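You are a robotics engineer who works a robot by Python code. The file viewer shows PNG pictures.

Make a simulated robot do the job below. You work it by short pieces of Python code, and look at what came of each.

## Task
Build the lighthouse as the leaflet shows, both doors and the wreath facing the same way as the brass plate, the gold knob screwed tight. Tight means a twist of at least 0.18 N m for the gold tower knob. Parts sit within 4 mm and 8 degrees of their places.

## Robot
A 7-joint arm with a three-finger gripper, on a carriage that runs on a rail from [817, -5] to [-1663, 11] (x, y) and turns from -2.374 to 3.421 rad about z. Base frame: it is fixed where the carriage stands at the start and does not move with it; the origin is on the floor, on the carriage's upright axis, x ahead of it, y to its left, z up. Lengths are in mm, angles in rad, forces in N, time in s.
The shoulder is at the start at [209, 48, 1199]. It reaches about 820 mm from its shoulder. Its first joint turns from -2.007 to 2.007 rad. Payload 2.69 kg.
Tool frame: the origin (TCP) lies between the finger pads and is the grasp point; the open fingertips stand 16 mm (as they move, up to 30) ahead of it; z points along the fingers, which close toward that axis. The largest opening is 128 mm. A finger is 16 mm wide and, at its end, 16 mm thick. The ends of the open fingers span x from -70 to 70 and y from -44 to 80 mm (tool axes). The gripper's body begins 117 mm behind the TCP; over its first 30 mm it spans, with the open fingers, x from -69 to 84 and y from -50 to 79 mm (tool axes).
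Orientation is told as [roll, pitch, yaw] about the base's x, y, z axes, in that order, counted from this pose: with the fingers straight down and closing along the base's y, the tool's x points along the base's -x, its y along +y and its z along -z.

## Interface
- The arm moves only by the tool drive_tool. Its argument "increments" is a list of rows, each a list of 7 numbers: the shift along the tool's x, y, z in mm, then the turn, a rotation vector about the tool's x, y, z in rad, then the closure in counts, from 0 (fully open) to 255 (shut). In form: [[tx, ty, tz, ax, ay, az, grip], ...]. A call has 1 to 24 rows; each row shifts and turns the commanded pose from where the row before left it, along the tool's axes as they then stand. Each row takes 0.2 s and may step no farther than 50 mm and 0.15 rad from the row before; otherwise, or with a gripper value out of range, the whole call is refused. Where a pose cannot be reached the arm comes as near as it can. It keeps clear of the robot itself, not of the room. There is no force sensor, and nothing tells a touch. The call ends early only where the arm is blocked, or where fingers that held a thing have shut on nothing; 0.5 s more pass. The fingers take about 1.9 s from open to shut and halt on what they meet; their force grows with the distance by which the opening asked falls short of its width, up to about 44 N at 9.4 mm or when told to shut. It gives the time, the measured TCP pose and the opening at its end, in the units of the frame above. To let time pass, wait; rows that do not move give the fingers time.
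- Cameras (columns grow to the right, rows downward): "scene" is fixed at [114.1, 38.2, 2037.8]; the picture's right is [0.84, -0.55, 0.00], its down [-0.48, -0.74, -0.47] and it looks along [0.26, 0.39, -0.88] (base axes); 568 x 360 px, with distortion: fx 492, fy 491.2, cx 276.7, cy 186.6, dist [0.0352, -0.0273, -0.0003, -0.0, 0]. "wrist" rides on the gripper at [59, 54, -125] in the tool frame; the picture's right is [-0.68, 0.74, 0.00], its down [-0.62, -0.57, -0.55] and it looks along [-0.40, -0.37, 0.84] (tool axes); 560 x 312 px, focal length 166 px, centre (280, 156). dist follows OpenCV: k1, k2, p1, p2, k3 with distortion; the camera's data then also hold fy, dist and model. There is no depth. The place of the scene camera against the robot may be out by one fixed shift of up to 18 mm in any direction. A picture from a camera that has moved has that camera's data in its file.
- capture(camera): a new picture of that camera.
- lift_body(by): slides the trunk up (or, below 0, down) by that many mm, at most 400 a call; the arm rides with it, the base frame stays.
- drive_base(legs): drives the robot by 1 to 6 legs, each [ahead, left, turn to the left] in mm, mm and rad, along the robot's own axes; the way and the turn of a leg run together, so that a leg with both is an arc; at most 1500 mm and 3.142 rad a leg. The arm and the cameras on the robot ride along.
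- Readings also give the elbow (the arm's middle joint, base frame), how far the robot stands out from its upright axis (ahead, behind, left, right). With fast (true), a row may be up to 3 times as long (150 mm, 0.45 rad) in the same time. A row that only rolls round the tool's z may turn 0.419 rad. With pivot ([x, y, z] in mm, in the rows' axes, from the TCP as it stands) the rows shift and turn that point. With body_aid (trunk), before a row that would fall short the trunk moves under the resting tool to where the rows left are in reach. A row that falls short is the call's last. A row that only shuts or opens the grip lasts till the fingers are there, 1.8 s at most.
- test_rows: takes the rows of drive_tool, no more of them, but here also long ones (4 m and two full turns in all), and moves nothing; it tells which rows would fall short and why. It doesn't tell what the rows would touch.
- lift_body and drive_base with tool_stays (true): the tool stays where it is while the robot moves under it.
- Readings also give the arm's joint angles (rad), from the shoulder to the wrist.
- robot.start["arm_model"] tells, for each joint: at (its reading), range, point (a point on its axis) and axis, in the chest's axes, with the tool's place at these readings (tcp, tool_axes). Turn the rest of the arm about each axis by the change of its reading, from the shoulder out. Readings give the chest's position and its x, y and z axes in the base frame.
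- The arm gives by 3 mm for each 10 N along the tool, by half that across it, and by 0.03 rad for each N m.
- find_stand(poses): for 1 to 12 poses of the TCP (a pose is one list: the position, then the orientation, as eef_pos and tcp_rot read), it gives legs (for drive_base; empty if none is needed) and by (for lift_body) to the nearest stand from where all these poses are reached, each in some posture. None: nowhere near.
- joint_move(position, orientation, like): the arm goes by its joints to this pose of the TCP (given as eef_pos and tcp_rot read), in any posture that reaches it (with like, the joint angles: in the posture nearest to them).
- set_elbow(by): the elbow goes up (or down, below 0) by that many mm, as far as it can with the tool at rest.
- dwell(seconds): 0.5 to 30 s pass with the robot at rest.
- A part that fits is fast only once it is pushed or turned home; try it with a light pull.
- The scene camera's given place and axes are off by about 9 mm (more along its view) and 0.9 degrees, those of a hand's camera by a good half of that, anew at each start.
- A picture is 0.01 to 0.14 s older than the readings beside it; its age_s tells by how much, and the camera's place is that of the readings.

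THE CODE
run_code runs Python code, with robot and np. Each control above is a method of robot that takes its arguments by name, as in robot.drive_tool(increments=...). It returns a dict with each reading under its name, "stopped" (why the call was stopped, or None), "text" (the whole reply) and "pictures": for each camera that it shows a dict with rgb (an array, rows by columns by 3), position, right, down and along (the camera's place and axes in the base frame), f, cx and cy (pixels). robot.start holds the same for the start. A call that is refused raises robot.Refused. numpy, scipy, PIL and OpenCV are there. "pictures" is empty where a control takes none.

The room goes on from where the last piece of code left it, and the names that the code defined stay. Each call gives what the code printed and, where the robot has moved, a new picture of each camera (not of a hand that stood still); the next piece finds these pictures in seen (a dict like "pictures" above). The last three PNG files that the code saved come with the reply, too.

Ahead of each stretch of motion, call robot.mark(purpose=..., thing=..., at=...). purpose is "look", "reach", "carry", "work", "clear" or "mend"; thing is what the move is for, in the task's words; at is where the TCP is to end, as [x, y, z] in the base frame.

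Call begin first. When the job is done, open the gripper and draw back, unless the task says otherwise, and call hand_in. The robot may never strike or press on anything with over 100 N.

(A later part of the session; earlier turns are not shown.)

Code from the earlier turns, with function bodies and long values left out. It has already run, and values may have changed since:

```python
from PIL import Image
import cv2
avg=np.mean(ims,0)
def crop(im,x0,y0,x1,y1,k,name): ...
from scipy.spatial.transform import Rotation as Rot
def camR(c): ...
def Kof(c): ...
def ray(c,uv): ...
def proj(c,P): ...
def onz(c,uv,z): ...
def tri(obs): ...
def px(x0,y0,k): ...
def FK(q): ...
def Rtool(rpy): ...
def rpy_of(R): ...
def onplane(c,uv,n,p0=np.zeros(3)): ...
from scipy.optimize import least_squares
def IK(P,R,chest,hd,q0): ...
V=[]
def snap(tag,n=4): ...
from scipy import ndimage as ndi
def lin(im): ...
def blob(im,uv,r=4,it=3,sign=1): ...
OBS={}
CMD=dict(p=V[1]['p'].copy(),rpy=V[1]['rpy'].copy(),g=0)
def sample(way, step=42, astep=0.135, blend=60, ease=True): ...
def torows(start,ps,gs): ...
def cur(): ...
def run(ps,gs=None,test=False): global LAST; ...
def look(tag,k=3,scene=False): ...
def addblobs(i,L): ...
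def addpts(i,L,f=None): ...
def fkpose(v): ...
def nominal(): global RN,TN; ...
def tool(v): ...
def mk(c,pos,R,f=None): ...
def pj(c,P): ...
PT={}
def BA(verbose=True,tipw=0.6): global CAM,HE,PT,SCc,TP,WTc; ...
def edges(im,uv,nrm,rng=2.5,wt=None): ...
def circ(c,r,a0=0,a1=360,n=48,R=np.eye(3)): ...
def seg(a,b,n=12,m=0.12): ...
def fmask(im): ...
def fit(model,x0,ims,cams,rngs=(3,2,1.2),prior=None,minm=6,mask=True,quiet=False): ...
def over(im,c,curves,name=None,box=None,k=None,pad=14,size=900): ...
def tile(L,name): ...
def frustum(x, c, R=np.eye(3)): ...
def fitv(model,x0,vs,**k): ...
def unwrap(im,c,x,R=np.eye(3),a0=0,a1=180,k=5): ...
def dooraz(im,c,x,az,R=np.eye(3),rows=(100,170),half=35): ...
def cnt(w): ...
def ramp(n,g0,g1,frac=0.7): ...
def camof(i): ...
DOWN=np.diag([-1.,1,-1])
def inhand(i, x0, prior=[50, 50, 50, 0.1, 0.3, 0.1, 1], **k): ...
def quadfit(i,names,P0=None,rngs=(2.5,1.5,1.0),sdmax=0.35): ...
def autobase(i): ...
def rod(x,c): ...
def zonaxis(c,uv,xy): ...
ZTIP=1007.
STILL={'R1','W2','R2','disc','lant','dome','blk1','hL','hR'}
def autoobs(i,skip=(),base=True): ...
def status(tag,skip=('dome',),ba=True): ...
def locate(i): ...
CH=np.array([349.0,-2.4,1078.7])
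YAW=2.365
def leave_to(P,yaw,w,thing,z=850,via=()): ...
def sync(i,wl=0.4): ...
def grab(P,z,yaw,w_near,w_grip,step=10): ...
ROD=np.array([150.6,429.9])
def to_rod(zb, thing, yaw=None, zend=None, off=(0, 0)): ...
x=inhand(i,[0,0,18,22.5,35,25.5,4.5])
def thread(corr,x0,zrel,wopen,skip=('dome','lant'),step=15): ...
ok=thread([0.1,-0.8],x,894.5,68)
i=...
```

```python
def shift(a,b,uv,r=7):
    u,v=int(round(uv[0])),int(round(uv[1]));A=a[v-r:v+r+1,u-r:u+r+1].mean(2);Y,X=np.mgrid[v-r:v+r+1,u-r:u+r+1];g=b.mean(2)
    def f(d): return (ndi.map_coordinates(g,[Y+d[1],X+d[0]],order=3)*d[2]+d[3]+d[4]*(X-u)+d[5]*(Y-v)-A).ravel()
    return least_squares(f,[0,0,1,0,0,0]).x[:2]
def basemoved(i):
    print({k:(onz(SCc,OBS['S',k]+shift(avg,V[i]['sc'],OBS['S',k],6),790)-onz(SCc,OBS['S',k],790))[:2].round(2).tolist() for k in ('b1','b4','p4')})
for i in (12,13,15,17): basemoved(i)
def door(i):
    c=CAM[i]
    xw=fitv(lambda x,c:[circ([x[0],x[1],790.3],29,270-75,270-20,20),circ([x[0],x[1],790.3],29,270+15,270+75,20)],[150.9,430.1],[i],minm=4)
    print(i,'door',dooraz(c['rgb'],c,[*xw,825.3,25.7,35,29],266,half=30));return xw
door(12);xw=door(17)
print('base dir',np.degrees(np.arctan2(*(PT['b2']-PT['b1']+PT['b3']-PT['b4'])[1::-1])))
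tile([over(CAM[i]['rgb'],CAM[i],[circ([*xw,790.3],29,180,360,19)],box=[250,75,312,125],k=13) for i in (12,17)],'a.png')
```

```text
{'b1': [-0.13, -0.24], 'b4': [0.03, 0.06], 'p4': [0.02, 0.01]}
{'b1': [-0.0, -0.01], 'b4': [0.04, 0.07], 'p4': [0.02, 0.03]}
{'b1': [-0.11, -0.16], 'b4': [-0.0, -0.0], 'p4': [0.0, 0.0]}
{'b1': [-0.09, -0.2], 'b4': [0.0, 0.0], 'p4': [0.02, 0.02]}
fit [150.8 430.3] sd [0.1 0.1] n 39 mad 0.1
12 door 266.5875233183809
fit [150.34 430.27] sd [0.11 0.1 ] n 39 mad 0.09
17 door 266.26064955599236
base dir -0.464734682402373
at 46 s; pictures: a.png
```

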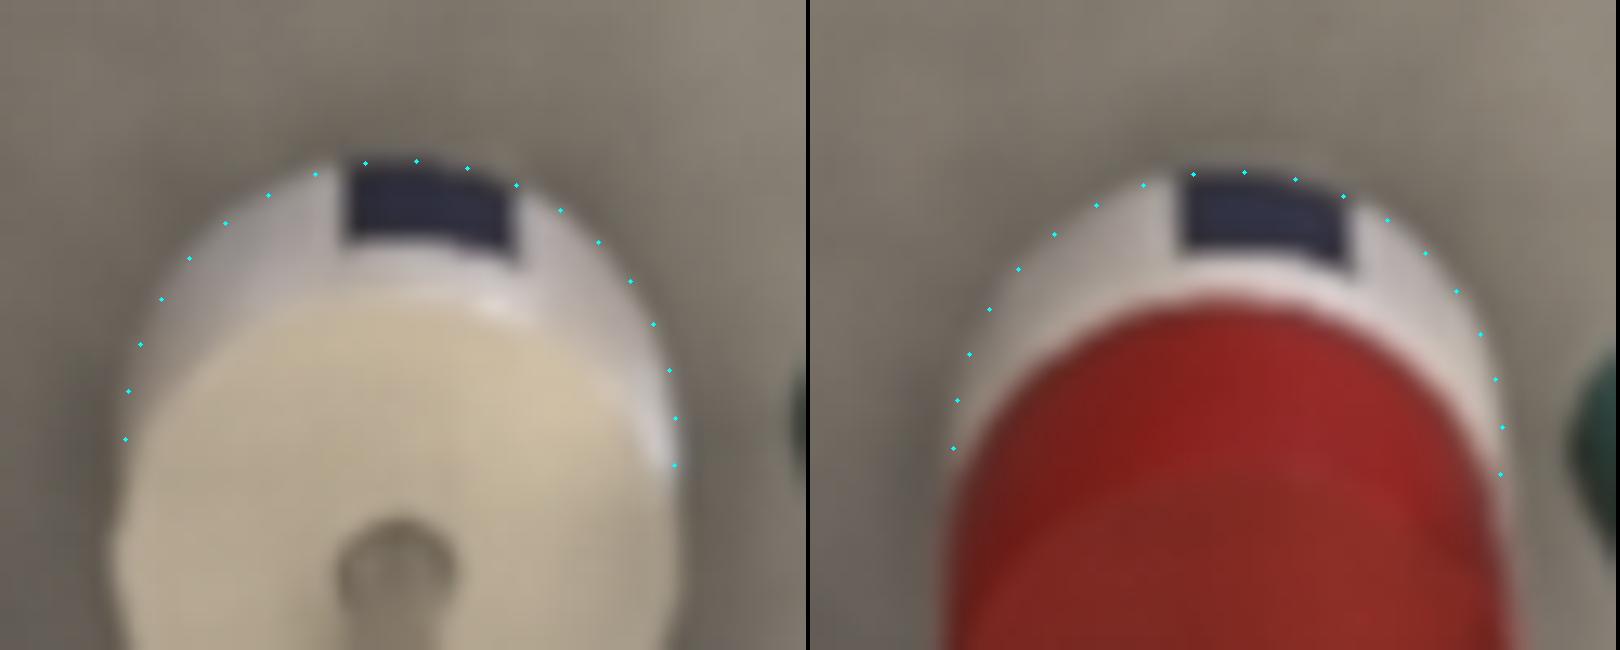

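```python
xw2=[*PT['W2'],19.7,35,22.7,4.5]
L=[np.clip(unwrap(CAM[i]['rgb'],CAM[i],xw2,a0=0,a1=140),0,255).astype(np.uint8) for i in (2,3)]
Image.fromarray(np.vstack(L)).save('c.png')
az=[dooraz(CAM[i]['rgb'],CAM[i],xw2,65,rows=(50,150),half=55) for i in (2,3)];print(az)
yaw=np.radians(az[1]-134)
robot.mark(purpose='clear',thing='big red tower section',at=[151,430,1055])
c=cur();P=PT['W2'];dy=yaw-c[5]
way=[c,[c[0],c[1],1078,0,0,c[5]+0.28*dy],[c[0]+130,c[1]+20,1072,0,0,c[5]+0.55*dy],[P[0],P[1],925,0,0,c[5]+0.93*dy],[P[0],P[1],848,0,0,yaw]]
ps=sample(way,step=40,astep=0.149,blend=[30,55,40]);print(len(ps))
gs=ramp(len(ps),CMD['g'],cnt(70),0.5)
run(ps,gs,test=True)
```

```text
[np.float64(60.71019513584397), np.float64(63.993388310040295)]
26
26 every row is in reach
at 46 s; pictures: scene, wrist, c.png
```

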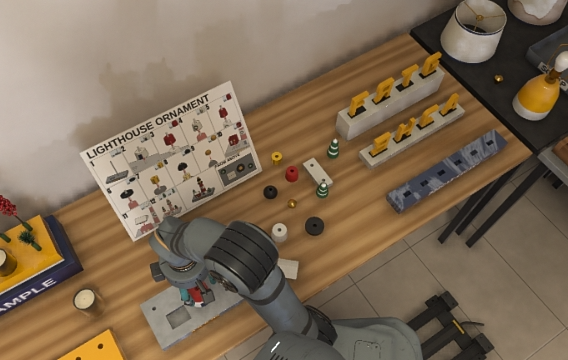

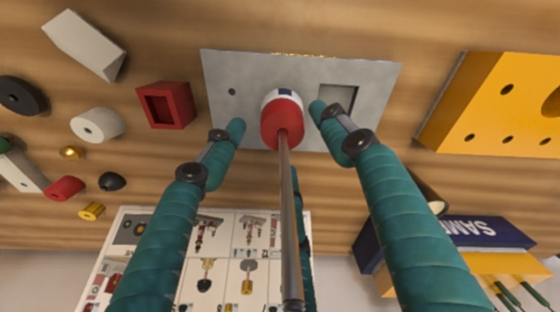

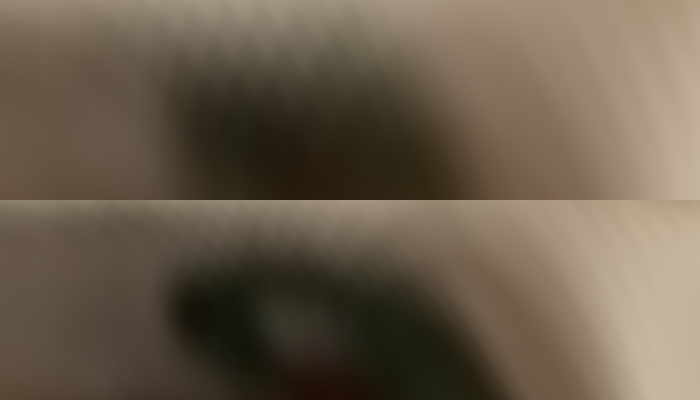

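```python
yawW2=np.radians(62-136);yaw=yawW2+0.36;dy=yaw-c[5]
way=[c,[c[0],c[1],1078,0,0,c[5]+0.28*dy],[c[0]+130,c[1]+20,1072,0,0,c[5]+0.55*dy],[P[0],P[1],925,0,0,c[5]+0.88*dy],[P[0],P[1],848,0,0,yaw]]
ps=sample(way,step=40,astep=0.149,blend=[30,55,40]);print(len(ps))
robot.mark(purpose='reach',thing='white tower section with the wreath',at=[421,469,812])
run(ps,ramp(len(ps),CMD['g'],cnt(70),0.5))
i=status('over W2',skip=('dome','lant','hL','p1','p2','p3','p4','W2'))
xw=fitv(frustum,xw2,[i],prior=[50,50,.5,1,.3,1,1])
_=over(CAM[i]['rgb'],CAM[i],frustum(xw,CAM[i]),'b.png',pad=20)
```

```text
24
view 18 over W2 [422.3 469.  848.3] [ 0.003  0.    -0.932] grip 71.0 q [-1.302  1.234  0.567  1.986 -0.175  0.681  1.866] t 51.6
   read-cmd [1.118 0.123 0.3  ] [ 0.003  0.    -0.   ] chest [350.0, -2.1, 1079.6]
{'hR': [0.2, 0.1]}
18 {'b2': [0.3, 0.5], 'b3': [0.5, -0.1]}
located [421.996 469.152 848.619] [ 0.001  0.001 -0.931] corr [-0.1  0.2  0.1 -0.2  0.1 -0.8] n 3 rms 0.4 fk [422.109 469.089 847.704] cmd [421.182 468.877 848.   ]
fit [421.15 468.43 798.85  19.84  35.08  23.43   4.26] sd [0.07 0.24 0.51 0.09 0.31 0.14 0.2 ] n 95 mad 0.12
b.png [241, 76, 318, 162] 10
at 52 s; pictures: scene, wrist, a.png, b.png
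```

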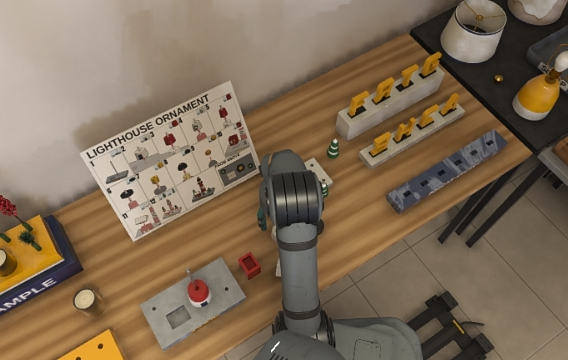

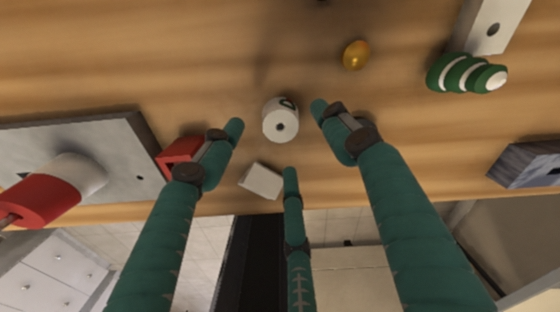

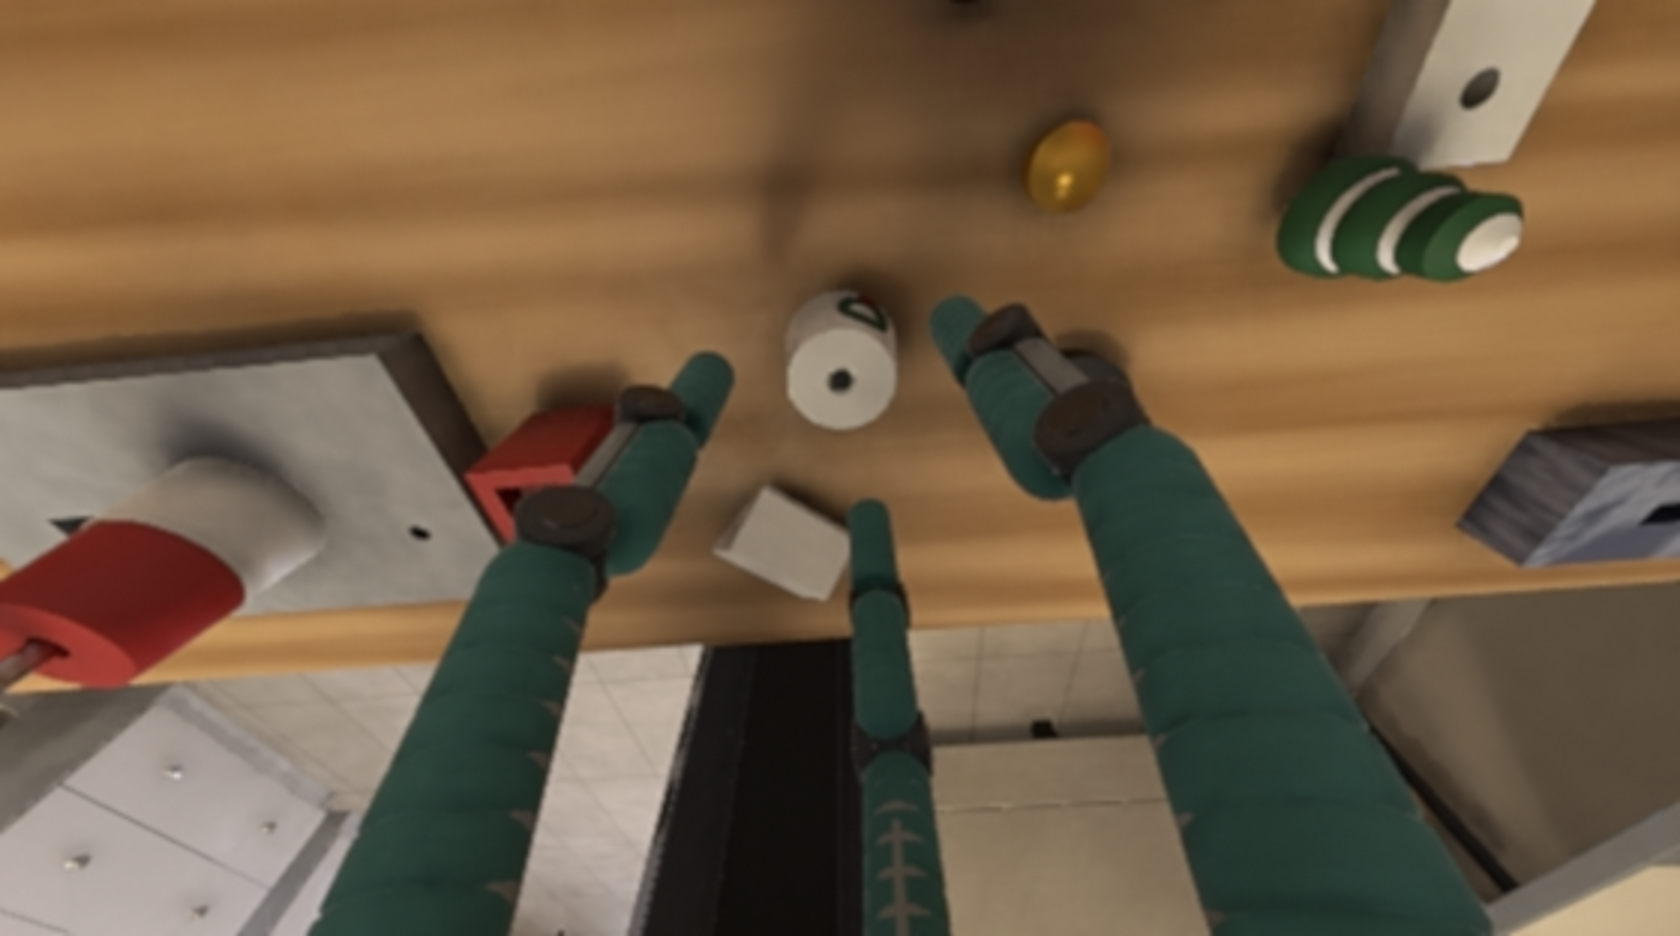

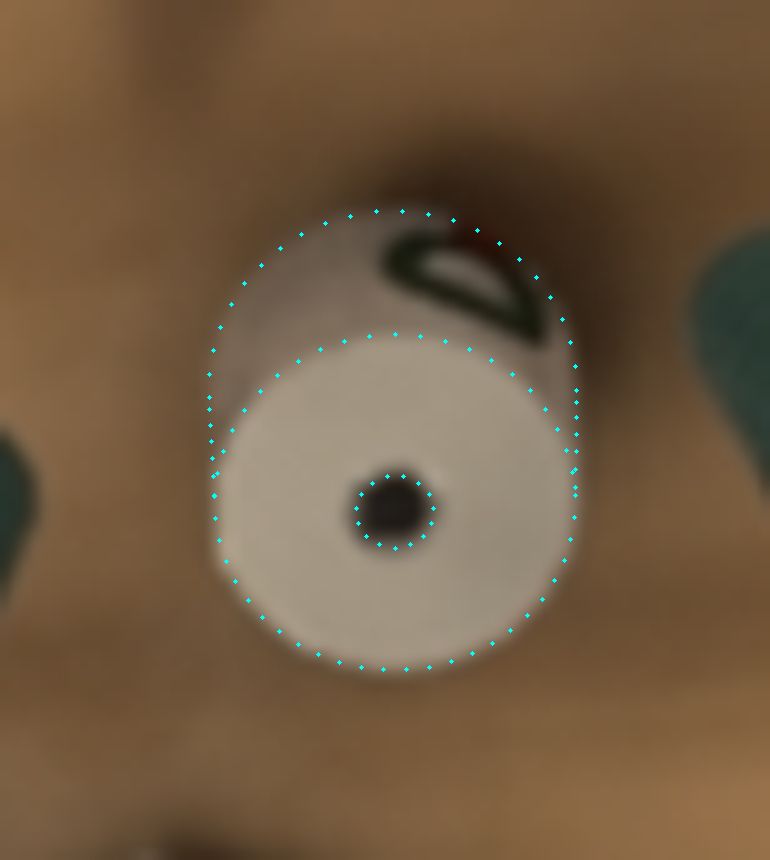

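```python
print(dooraz(CAM[i]['rgb'],CAM[i],xw,60,rows=(70,130),half=45))
yawW2=np.radians(58-136)
grab([420.6,468.3],811.5,yawW2,51,35)
STILL.discard('W2')
i=status('W2 gripped',ba=False);x=inhand(i,[0,0,13,19.7,35,22.9,4.5],prior=[.3,.3,50,1,.3,1,1])
xw=fitv(frustum,xw,[i],prior=[50,50,.5,1,.3,1,1])
print([dooraz(CAM[i]['rgb'],CAM[i],xw,58,rows=r_,half=36) for r_ in ((70,130),(90,110),(40,160))])
u=np.clip(unwrap(CAM[i]['rgb'],CAM[i],xw,a0=0,a1=120)*1.5,0,255).astype(np.uint8)
for a_ in range(0,120,10): cv2.line(u,(a_*5,0),(a_*5,15),(0,255,255),1)
tile([over(V[i]['w']['rgb'],WTc,frustum(x,WTc,DOWN),pad=20),u],'a.png')
```

```text
58.43887702903571
view 19 W2 gripped [422.1 468.6 812.3] [-0.001  0.    -1.358] grip 41.5 q [-1.346  1.283  0.677  1.969 -0.143  0.576  2.311] t 54.6
   read-cmd [1.5 0.3 0.8] [-0.001  0.     0.003] chest [350.2, -2.0, 1079.6]
fit [ 0.05 -0.02 13.14 19.66 35.02 23.36  4.99] sd [0.24 0.21 0.56 0.1  0.29 0.17 0.14] n 66 mad 0.11
fit [419.5  468.87 798.85  19.79  35.08  23.47   5.03] sd [0.15 0.25 0.49 0.1  0.28 0.17 0.15] n 68 mad 0.07
[np.float64(58.89796115543737), np.float64(58.823172624534564), np.float64(58.38751011914418)]
at 55 s; pictures: scene, wrist, a.png
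```

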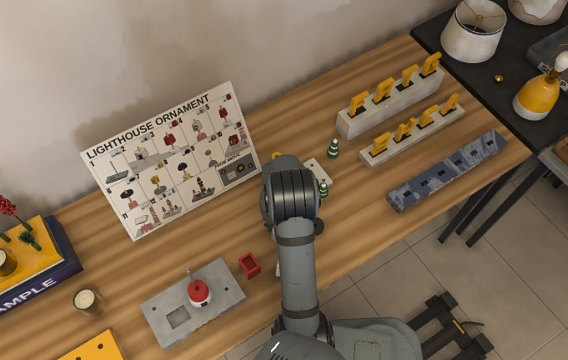

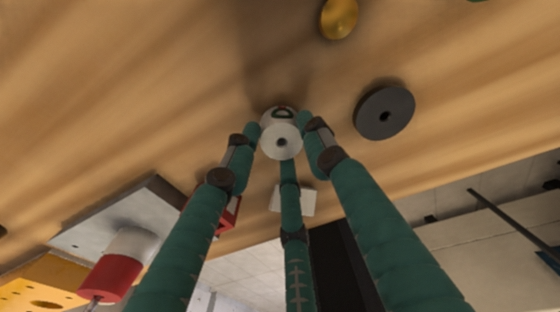

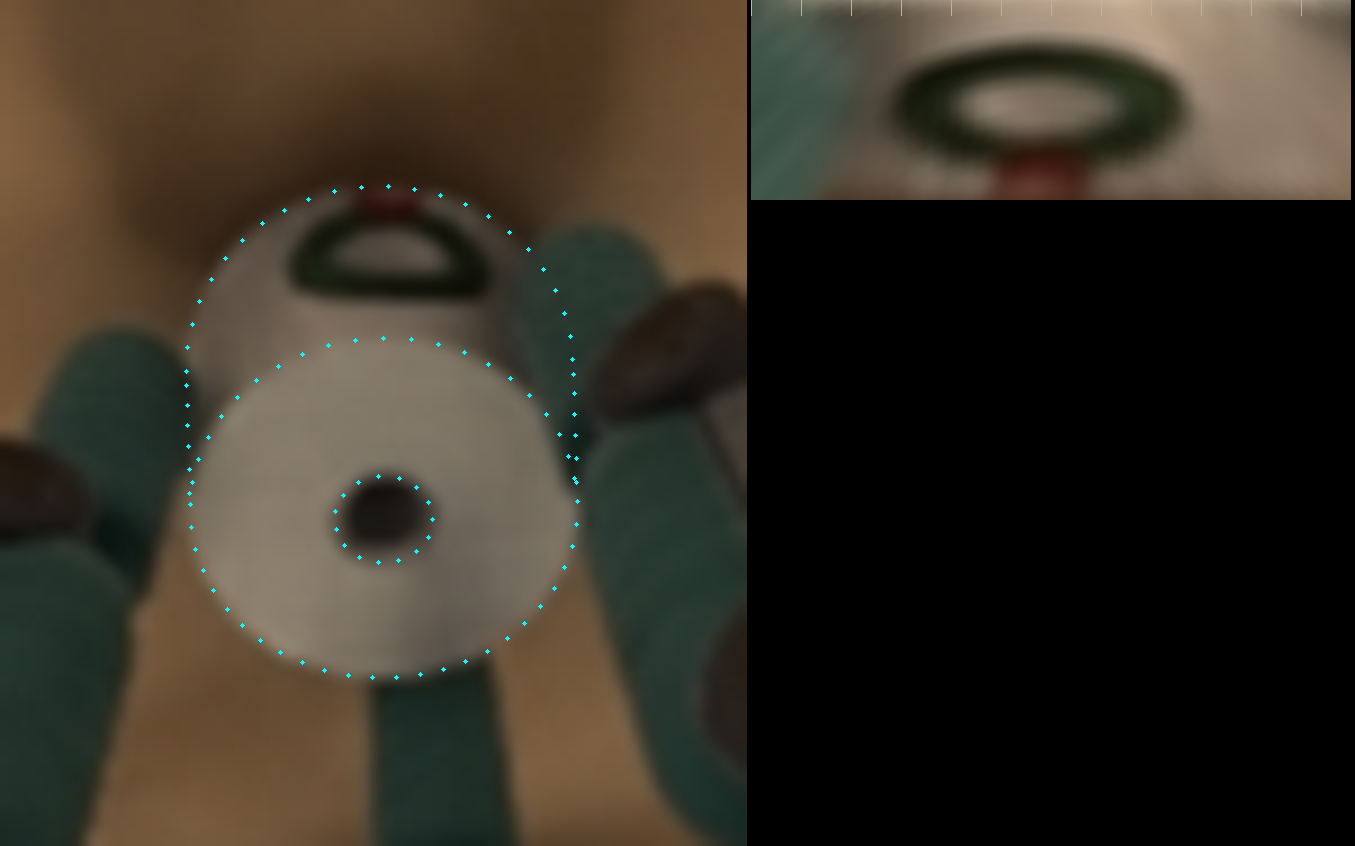

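```python
def to_rod(zb,thing,yaw=None,zend=None,off=(0,0),gap=6):
    c=cur();yaw=c[5] if yaw is None else yaw;z=ZTIP+zb+gap;R_=ROD+off
    d=c[:2]-R_;u=d/np.linalg.norm(d);dy=yaw-c[5]
    way=[c,[c[0],c[1],c[2]+25,0,0,c[5]],[c[0],c[1],c[2]+90,0,0,c[5]+0.15*dy],[*(R_+u*125),z+32,0,0,c[5]+0.65*dy],[*R_,z+28,0,0,c[5]+0.93*dy],[*R_,z,0,0,yaw]]
    ps=list(sample(way,step=36,astep=0.149,blend=[10,45,60,14]))
    ps.insert(-1,0.25*ps[-2]+0.75*ps[-1]);print(len(ps))
    robot.mark(purpose='carry',thing=thing,at=[*map(float,ROD),float(zend or z)])
    return run(ps)
yawF=-1.359+np.radians(269.5-58.3)
to_rod(48.2,'white tower section with the wreath',yaw=yawF-0.72,zend=908)
i=status('W2 over rod',skip=('dome','lant'));x=inhand(i,[0,0,13,19.7,35,23.3,4.8])
```

```text
24
view 20 W2 over rod [ 150.6  431.7 1061.5] [0.    0.002 1.609] grip 41.5 q [-1.365  0.452  0.099  1.705 -0.473  1.597 -0.129] t 59.9
   read-cmd [0.  1.8 0.3] [0.    0.002 0.002] chest [350.1, -2.4, 1079.2]
{'disc': [-0.5, 0.2], 'hL': [-1.0, -0.1], 'hR': [-0.9, 0.3]}
20 {'b1': [-1.2, 0.1], 'b3': [-0.8, 0.3], 'b4': [-1.2, 0.4], 'p1': [-0.6, 0.1], 'p2': [-1.3, -0.3], 'p3': [-1.0, 0.3], 'p4': [-0.9, 0.2]}
located [ 149.361  432.006 1061.156] [0.001 0.001 1.61 ] corr [-1.1  0.6  0.2  1.2  1.7 -1.1] n 10 rms 0.85 fk [ 150.769  430.877 1061.278] cmd [ 150.6  429.9 1061.2]
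fit [ 0.03  0.03 13.04 19.63 35.18 23.32  3.67] sd [0.29 0.28 0.74 0.13 0.46 0.1  0.23] n 67 mad 0.18
at 60 s; pictures: scene, wrist, a.png
```

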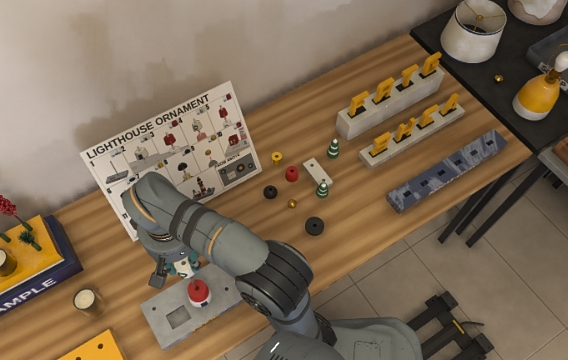

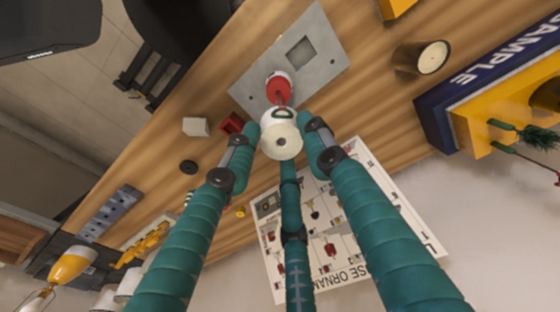

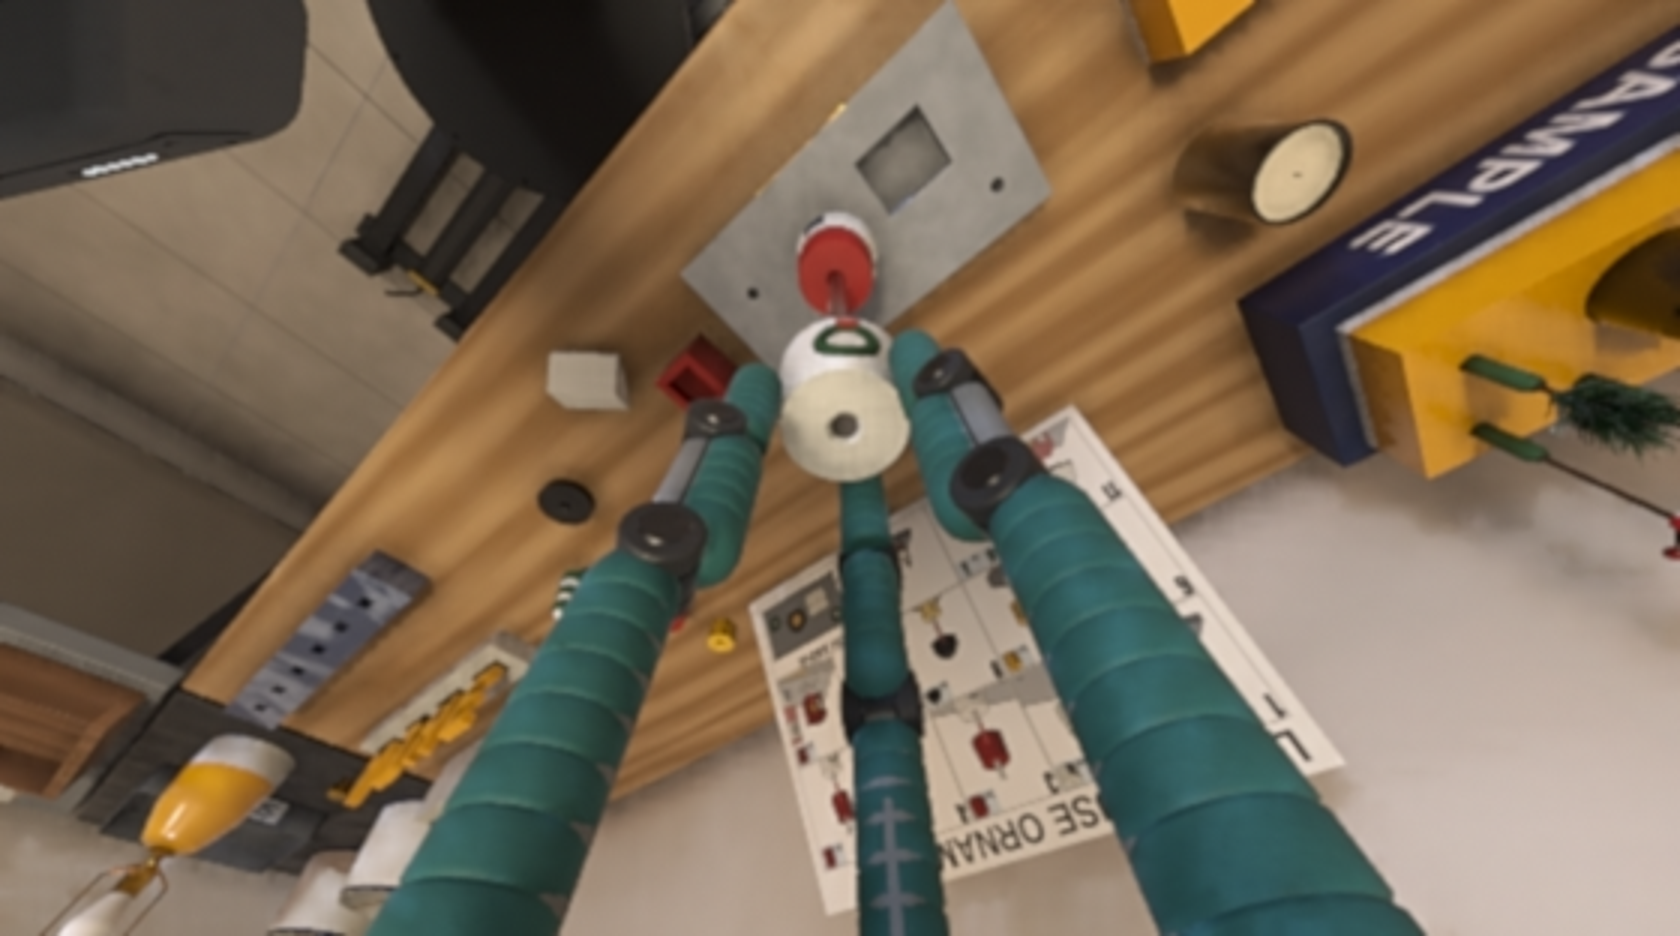

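```python
def thread(corr,x0,zrel,wopen,skip=('dome','lant'),step=15,yaw=None,chk=None):
    i0=len(V)-1;c=cur()+[*corr,0,0,0,0]
    if not run([c+[0,0,-z,0,0,0] for z in (1.5,4,8,12,16)]): return False
    i=status('on tip',skip=skip);x=(chk or inhand)(i,x0)
    dz=fkpose(V[i])[0][2]-fkpose(V[i0])[0][2];du=np.linalg.norm(pj(WTc,x[:3])-pj(WTc,np.array(x0[:3])))
    print('dz',dz,'slip px',du)
    if abs(dz+16)>2 or du>0.5: print('NOT ON');return False
    c=cur();t=c.copy();t[2]=zrel
    if yaw is not None: t[5]=yaw
    m=t+[0,0,5,0,0,0]
    ps=list(sample([c,m],step=step))+[t+[0,0,2,0,0,0],t];n=len(ps);g=V[i]['g']
    if wopen is None: return run(ps)
    return run(ps+[t,t,t],[CMD['g']]*(n+1)+[cnt(g+5),cnt(wopen)])
ok=thread([0.4,-1.7],x,908.6,62,yaw=yawF)
if ok:
    i=status('W2 released',skip=('dome','lant'))
    xw=fitv(frustum,[150.8,430,895.3,19.7,35,23.3,5],[i],prior=[50,50,50,.1,.3,.1,1]);print('wreath',[dooraz(CAM[i]['rgb'],CAM[i],xw,269,rows=r_,half=36) for r_ in ((70,130),(40,160))]);door(i)
    _=over(CAM[i]['rgb'],CAM[i],frustum(xw,CAM[i]),'a.png',pad=30)
```

```text
view 21 on tip [ 153.1  429.5 1044.4] [0.001 0.003 1.607] grip 41.5 q [-1.375  0.468  0.103  1.772 -0.438  1.508 -0.098] t 61.2
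   read-cmd [ 2.1  1.3 -0.8] [ 0.001  0.003 -0.   ] chest [350.2, -2.5, 1079.2]
{'disc': [-0.7, -0.2], 'hL': [-1.1, -0.4], 'hR': [-0.9, -0.3]}
21 {'b1': [-1.5, -0.2], 'b3': [-0.8, -0.3], 'b4': [-1.3, 0.2], 'p1': [-0.8, -0.4], 'p2': [-1.3, -0.1], 'p3': [-0.9, -0.2], 'p4': [-1.0, -0.2]}
located [ 151.344  429.836 1044.634] [0.002 0.001 1.608] corr [-0.9  1.1  0.8  1.6  1.4  0.4] n 10 rms 0.9 fk [ 151.951  429.124 1044.412] cmd [ 151.   428.2 1045.2]
fit [ 0.02  0.06 12.9  19.6  35.36 23.32  3.47] sd [0.25 0.23 0.61 0.09 0.44 0.09 0.18] n 66 mad 0.1
dz -16.86620786107687 slip px 0.06851311096569915
view 22 W2 released [151.1 426.9 908.8] [-0.002 -0.001  2.327] grip 62.3 q [-1.326  0.393  0.284  2.157 -0.213  0.812 -0.562] t 65.1
   read-cmd [ 0.1 -1.3  0.2] [-0.002 -0.001 -0.   ] chest [350.2, -2.5, 1079.2]
{'blk1': [-0.3, 0.8], 'disc': [-0.5, 0.6], 'R2': [-0.0, 0.5], 'hR': [-0.6, -0.1]}
22 {'b1': [-0.8, -0.4], 'b2': [-0.0, -0.2], 'b3': [-0.3, 0.5], 'b4': [-1.5, -0.2], 'p3': [-0.8, -0.3], 'p4': [-0.9, -0.7]}
located [151.712 428.271 909.151] [ 0.    -0.003  2.327] corr [-0.4  0.   0.7 -0.1  3.  -2.3] n 10 rms 0.86 fk [152.395 427.734 908.978] cmd [151.  428.2 908.6]
fit [151.29 429.3  897.41  19.74  37.26  23.25   5.49] sd [0.07 0.45 0.78 0.11 0.81 0.12 0.12] n 88 mad 0.16
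wreath [np.float64(266.84762955717724), np.float64(267.62185626599234)]
fit [150.43 430.05] sd [0.11 0.11] n 38 mad 0.09
22 door 266.60158557437046
a.png [229, 76, 333, 191] 7
at 65 s; pictures: scene, wrist, a.png
```

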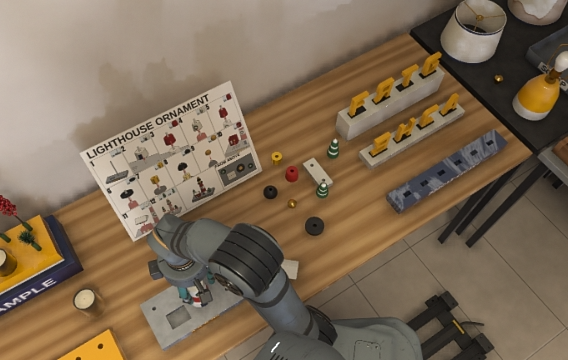

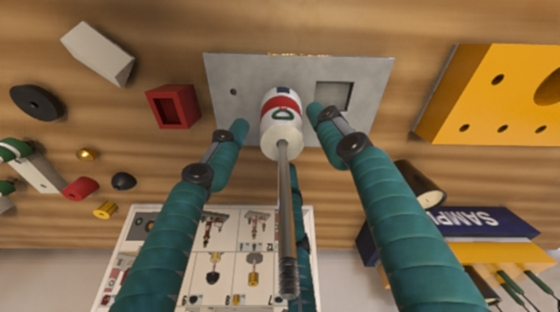

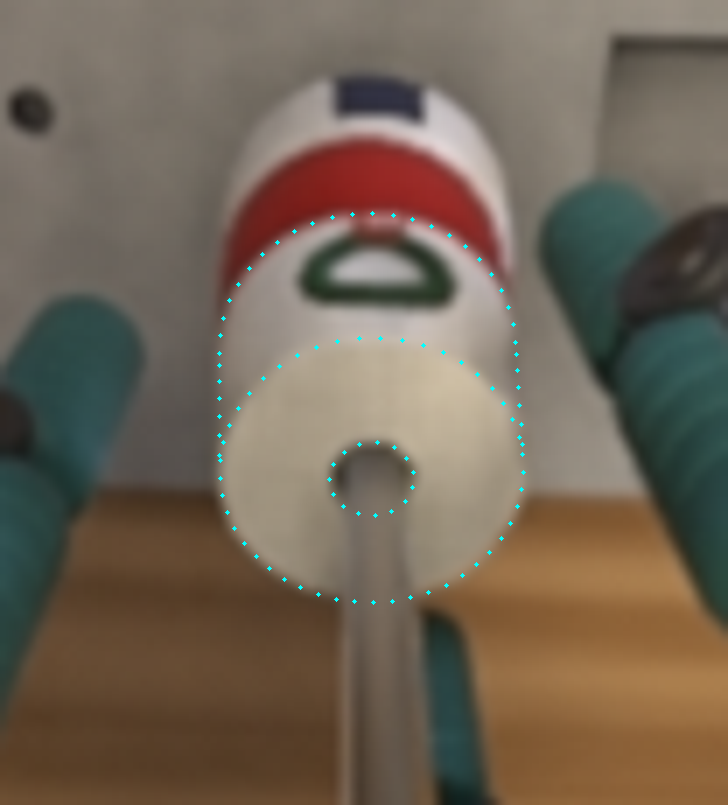

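```python
CMD['p']=CMD['p']+[0.6,0.4,0]
def leave_to(P,yaw,w,thing,z=850,via=(),ztop=1078):
    c=cur();d=np.array(P[:2])-c[:2];u=d/np.linalg.norm(d)
    way=[c,[c[0],c[1],ztop,0,0,c[5]+0.15*(yaw-c[5])],[*(c[:2]+u*130),ztop-6,0,0,c[5]+0.45*(yaw-c[5])],*via,[P[0],P[1],z+80,0,0,yaw],[P[0],P[1],z,0,0,yaw]]
    ps=sample(way,step=38,astep=0.147,blend=[30,55]+[50]*len(via)+[40]);print(len(ps))
    robot.mark(purpose='reach',thing=thing,at=[float(P[0]),float(P[1]),float(z)])
    return run(ps,ramp(len(ps),CMD['g'],cnt(w),0.5))
YAW=1.9
leave_to(PT['R2'],YAW,56,'small red tower section',z=846)
i=status('over R2',skip=('dome','hL','hR','p1','p2','p3','p4','R2'))
xw=fitv(frustum,[*PT['R2'],16.7,35,19.7,4.5],[i],prior=[50,50,.5,1,.3,1,1])
```

```text
21
view 23 over R2 [556.2 604.1 845.3] [-0.002  0.002  1.901] grip 56.3 q [-0.611  0.522  0.843  1.403 -0.286  1.047 -1.049] t 69.8
   read-cmd [ 1.005 -0.175 -0.7  ] [-0.002  0.002  0.001] chest [350.3, -2.5, 1079.3]
{'blk1': [0.6, -0.5], 'lant': [-1.0, -0.9]}
23 {}
located [554.739 604.879 847.056] [-0.005  0.003  1.902] corr [-0.4 -0.3  2.3  0.1 -0.   0.6] n 2 rms 1.91 fk [555.57  605.099 845.237] cmd [555.195 604.275 846.   ]
fit [554.89 604.91 799.23  16.59  34.97  19.35   4.54] sd [0.13 0.24 0.5  0.14 0.28 0.15 0.14] n 92 mad 0.1
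at 70 s; pictures: scene, wrist, a.png
```

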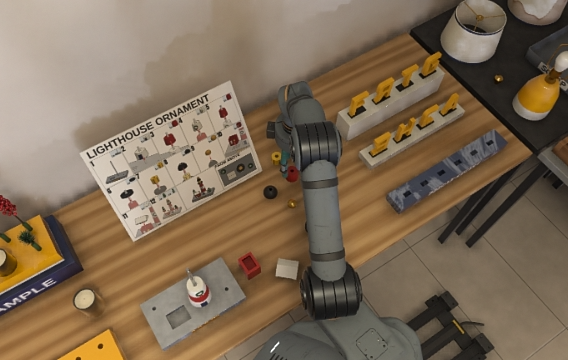

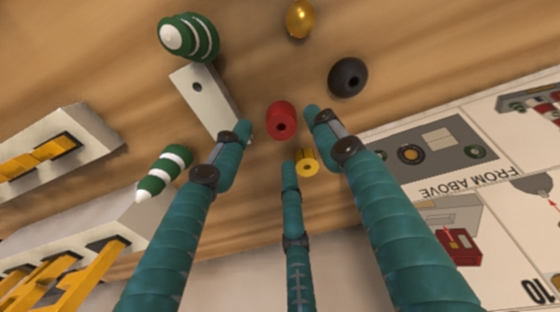

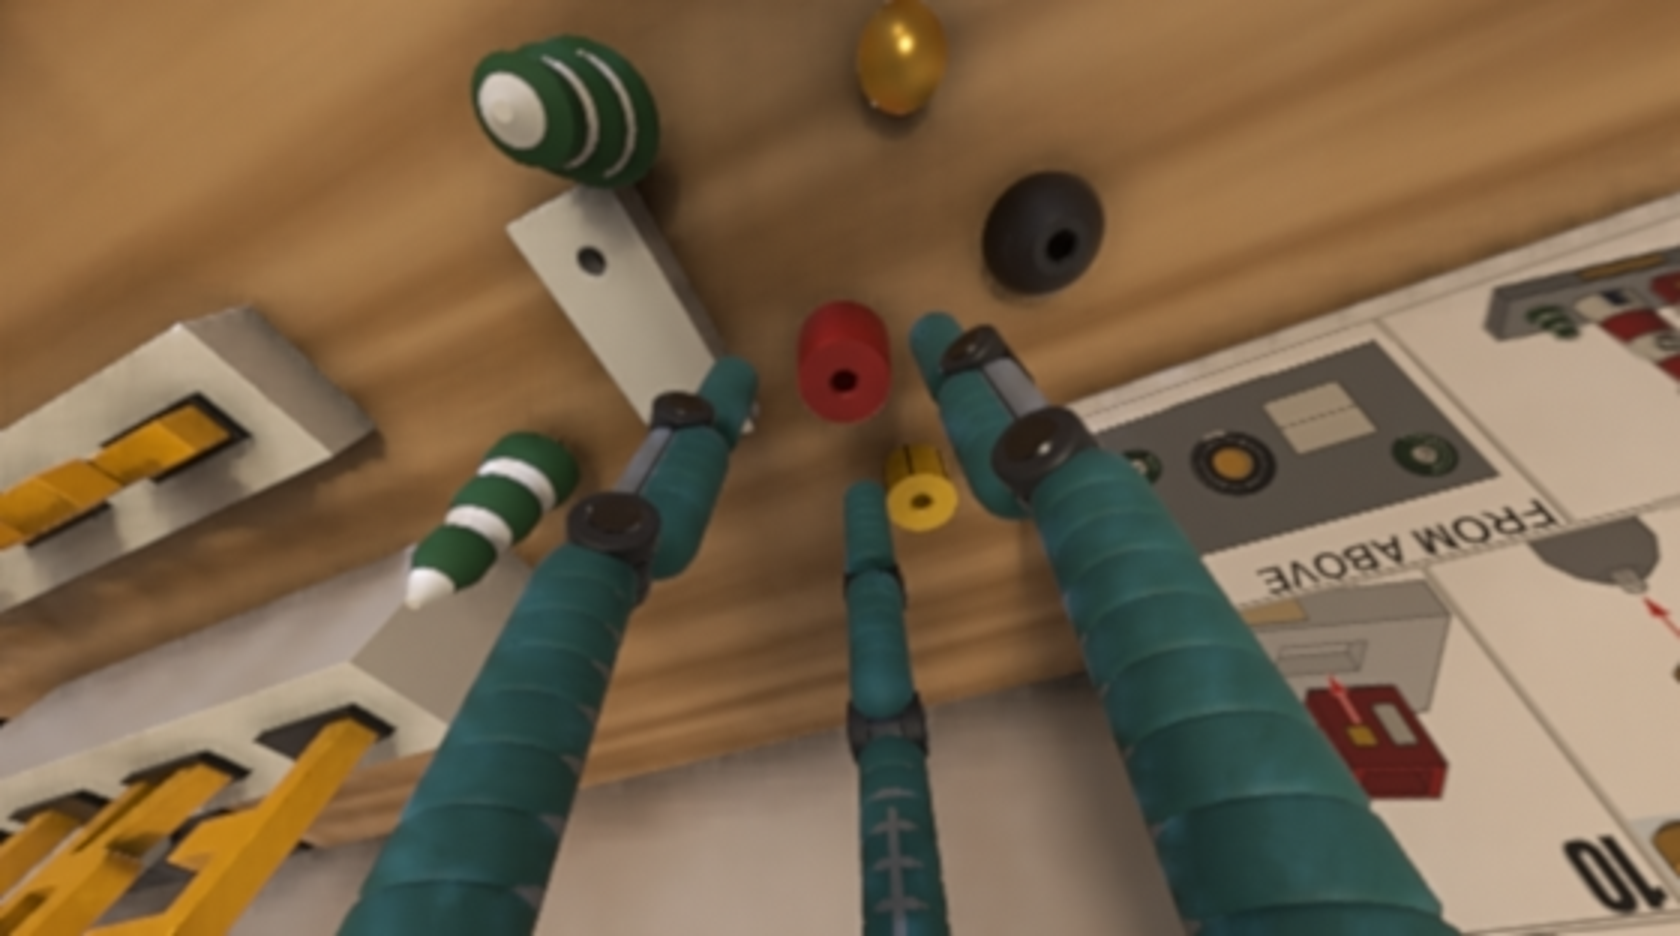

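```python
grab([555.3,604.5],811,YAW,44,28.5)
STILL.discard('R2')
i=status('R2 gripped',ba=False);x=inhand(i,[0,0,13,16.6,35,19.4,4.5],prior=[.3,.3,50,1,.3,1,1])
if 33<V[i]['g']<37 and abs(x[2]-13)<4:
    to_rod(x[2]+35,'small red tower section',zend=944)
    i=status('R2 over rod',skip=('dome','lant'));x=inhand(i,x)
```

```text
view 24 R2 gripped [555.3 603.9 810.9] [-0.002  0.002  1.901] grip 35.8 q [-0.621  0.536  0.913  1.421 -0.257  0.942 -1.019] t 72.4
   read-cmd [ 0.  -0.6 -0.1] [-0.002  0.002  0.001] chest [350.2, -2.5, 1079.3]
fit [ 0.07 -0.02 12.91 16.35 35.12 19.34  4.4 ] sd [0.25 0.21 0.62 0.14 0.36 0.18 0.13] n 66 mad 0.12
20
view 25 R2 over rod [ 150.7  428.1 1060.2] [0.    0.003 1.901] grip 35.8 q [-1.332  0.391  0.084  1.728 -0.473  1.59  -0.391] t 76.8
   read-cmd [ 0.1   -1.8   -0.712] [0.    0.003 0.001] chest [350.1, -2.4, 1079.2]
{'blk1': [-0.8, 0.5], 'hR': [-1.0, 0.1], 'disc': [-1.0, 0.2], 'hL': [-1.0, 0.0]}
25 {'b1': [-1.1, 0.0], 'b3': [-1.1, -0.0], 'b4': [-1.3, 0.0], 'p1': [-0.7, -0.0], 'p2': [-1.1, 0.0], 'p3': [-1.2, 0.2], 'p4': [-0.9, 0.1]}
located [ 149.164  427.844 1060.675] [0.001 0.001 1.902] corr [-1.2  0.5 -0.1  0.7  2.9 -0.3] n 11 rms 0.76 fk [ 149.39   427.028 1060.319] cmd [ 150.6    429.9   1060.912]
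fit [ 0.2   0.   12.21 16.36 35.13 19.33  4.55] sd [0.26 0.26 0.66 0.09 0.29 0.1  0.16] n 70 mad 0.17
at 77 s; pictures: scene, wrist, a.png
```

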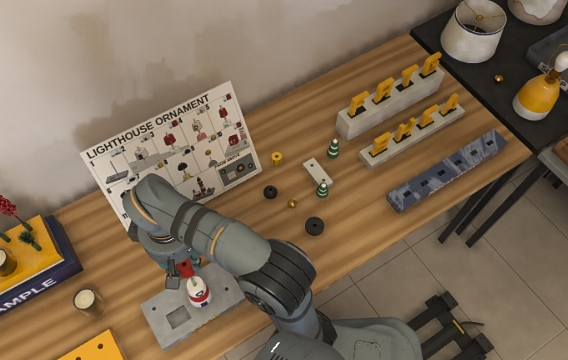

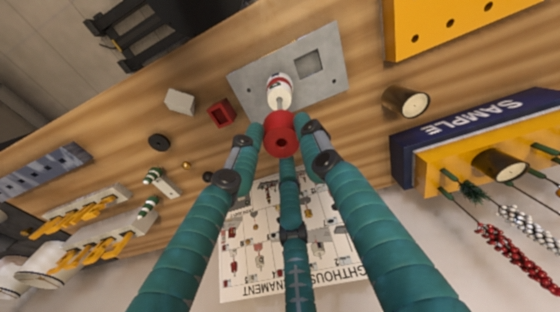

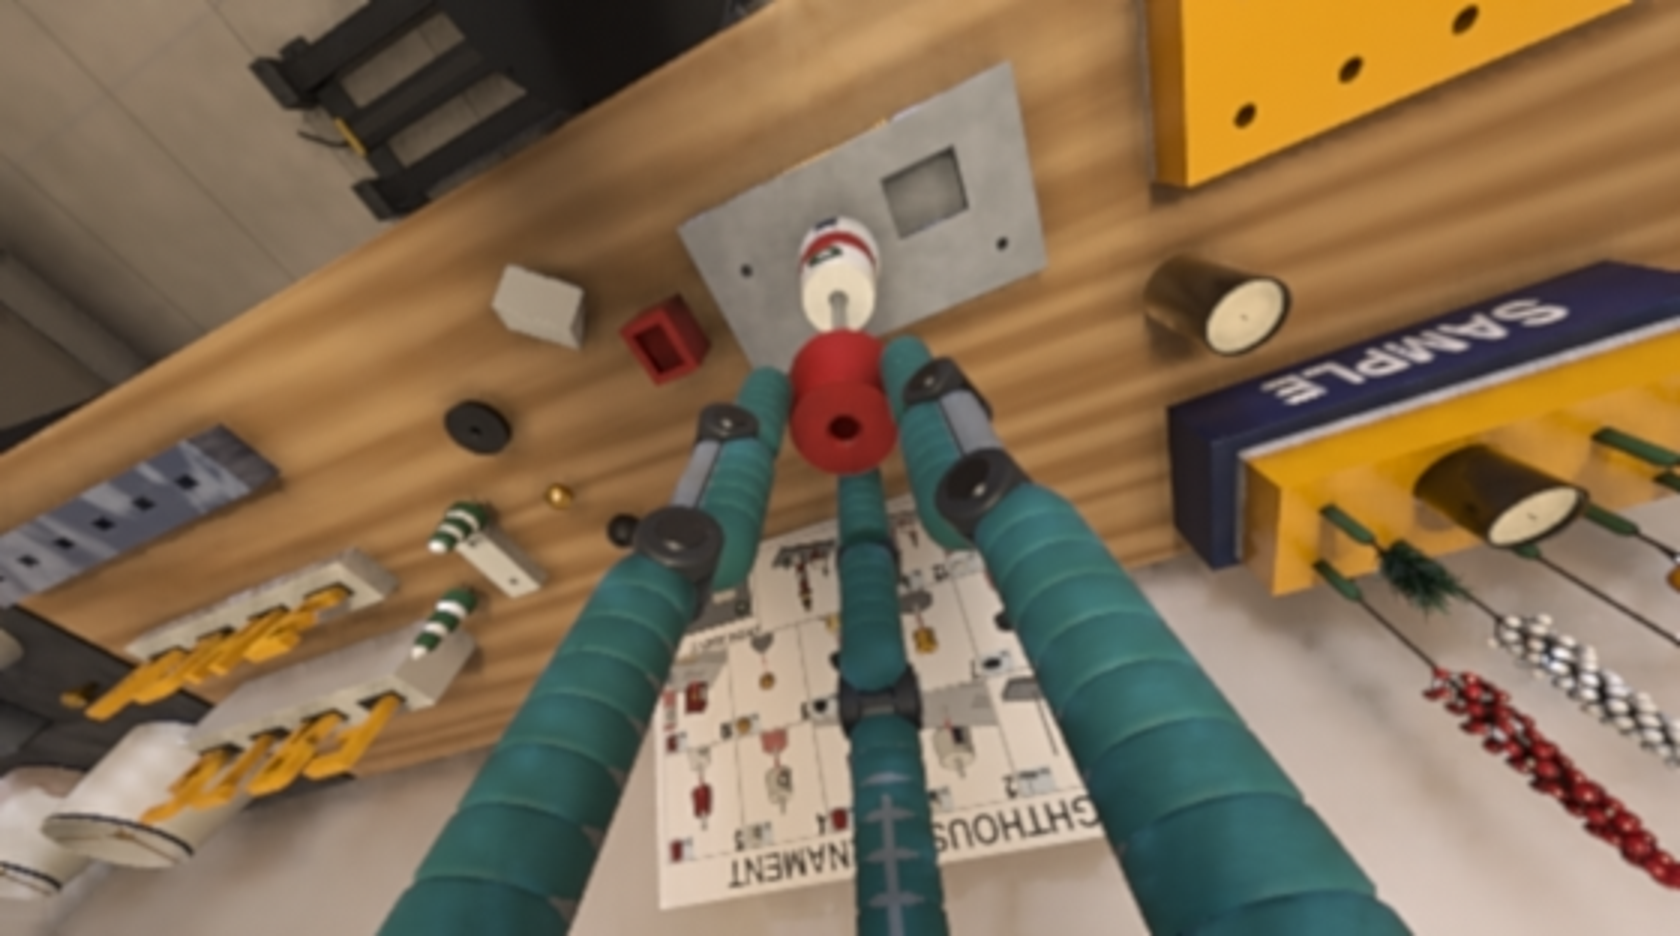

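```python
ok=thread([1.2,2.0],x,944.2,58)
if ok:
    i=status('R2 released',skip=('dome','lant'))
    xw=fitv(frustum,[150.8,430,931,16.4,35,19.4,5],[i],prior=[50,50,50,.1,.3,.1,1])
    _=over(CAM[i]['rgb'],CAM[i],frustum(xw,CAM[i]),'a.png',pad=40)
```

```text
view 26 on tip [ 152.   431.3 1045.7] [0.    0.003 1.9  ] grip 35.8 q [-1.332  0.403  0.098  1.777 -0.44   1.51  -0.368] t 78.2
   read-cmd [ 0.2   -0.6    0.788] [0.    0.003 0.   ] chest [350.2, -2.6, 1079.2]
{'blk1': [-0.4, 0.2], 'hR': [-0.5, 0.4], 'disc': [-0.4, 0.1], 'hL': [-0.9, 0.3]}
26 {'b1': [-1.3, 0.3], 'b3': [-0.4, 0.3], 'b4': [-1.3, 1.2], 'p1': [-0.8, 0.3], 'p2': [-0.9, 0.4], 'p3': [-0.8, 0.7], 'p4': [-0.8, 0.7]}
located [ 150.623  430.956 1044.707] [-0.     0.003  1.9  ] corr [-1.2 -0.1  0.8 -0.4  1.9  0.7] n 11 rms 0.78 fk [ 151.529  430.029 1044.731] cmd [ 151.8    431.9   1044.912]
fit [ 0.13 -0.07 12.45 16.36 35.16 19.33  4.57] sd [0.25 0.24 0.64 0.08 0.29 0.09 0.15] n 67 mad 0.11
dz -15.58742197333137 slip px 0.03341214871982538
view 27 R2 released [153.  431.3 944.7] [-0.004  0.002  1.9  ] grip 58.4 q [-1.37   0.461  0.232  2.047 -0.276  1.009 -0.213] t 81.5
   read-cmd [ 1.2 -0.6  0.5] [-0.004  0.002  0.   ] chest [350.2, -2.5, 1079.2]
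{'blk1': [-0.1, 0.1], 'hR': [-0.8, -0.1], 'disc': [-0.4, -0.1], 'hL': [-0.9, -0.5]}
27 {'b1': [-1.3, -0.5], 'b3': [-0.7, -0.1], 'b4': [-1.4, 0.1], 'p1': [-1.0, -0.4], 'p2': [-1.0, -0.5], 'p3': [-1.1, -0.1], 'p4': [-1.1, -0.2]}
located [151.863 433.338 945.194] [-0.003  0.002  1.9  ] corr [-0.9  0.6  0.7  0.5  1.4 -1.3] n 11 rms 0.72 fk [152.355 433.001 945.157] cmd [151.8 431.9 944.2]
fit [150.77 429.91 934.42  16.33  35.16  19.41   5.64] sd [0.16 0.35 0.76 0.12 0.39 0.1  0.12] n 90 mad 0.14
a.png [222, 66, 339, 195] 6
at 82 s; pictures: scene, wrist, a.png
```

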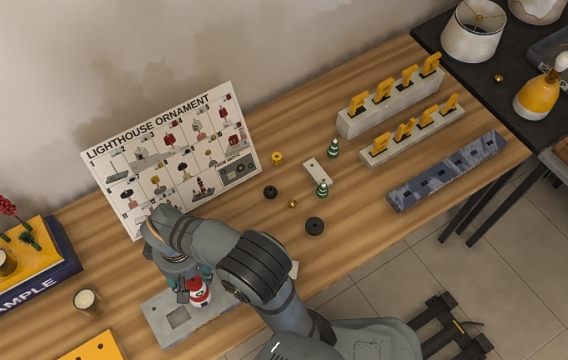

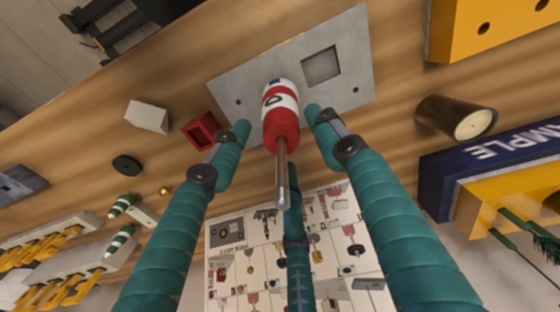

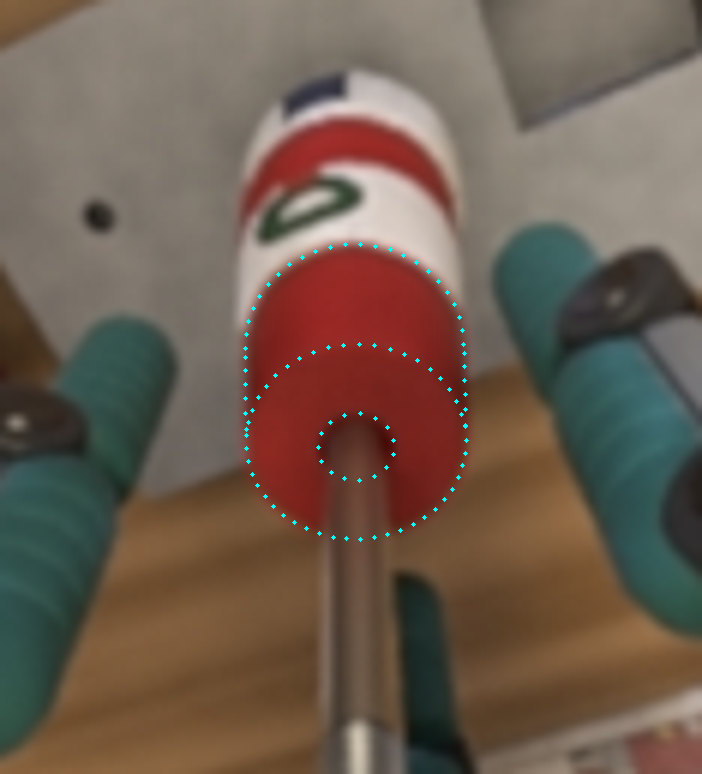

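```python
CMD['p']=CMD['p']+[0.0,0.0,0]
leave_to(PT['disc'],YAW,76,'black gallery disc',z=828)
i=status('over disc',skip=('dome','hL','hR','p1','p2','p3','p4','disc','lant'))
xw=fitv(frustum,[*PT['disc'],27,14,27,4.5],[i],prior=[50,50,.5,1,3,1,1])
_=over(CAM[i]['rgb'],CAM[i],frustum(xw,CAM[i]),'b.png',pad=20)
```

```text
18
view 28 over disc [516.5 433.3 827.4] [0.004 0.003 1.905] grip 76.7 q [-0.67   0.745  0.496  2.3   -0.099  0.405 -1.044] t 85.6
   read-cmd [ 0.65   0.184 -0.6  ] [0.004 0.003 0.005] chest [350.3, -2.6, 1079.3]
{'blk1': [-0.3, 0.6]}
28 {}
located [515.863 433.716 826.884] [0.004 0.001 1.905] corr [-0.4 -0.2 -0.6 -0.7  0.5  0.6] n 1 rms 0.64 fk [515.05  434.143 827.141] cmd [515.85  433.116 828.   ]
fit [515.95 433.5  778.4   26.88  14.93  25.81   5.11] sd [0.12 0.23 0.5  0.12 1.34 0.31 0.13] n 84 mad 0.1
b.png [235, 78, 325, 167] 10
at 86 s; pictures: scene, wrist, a.png, b.png
```

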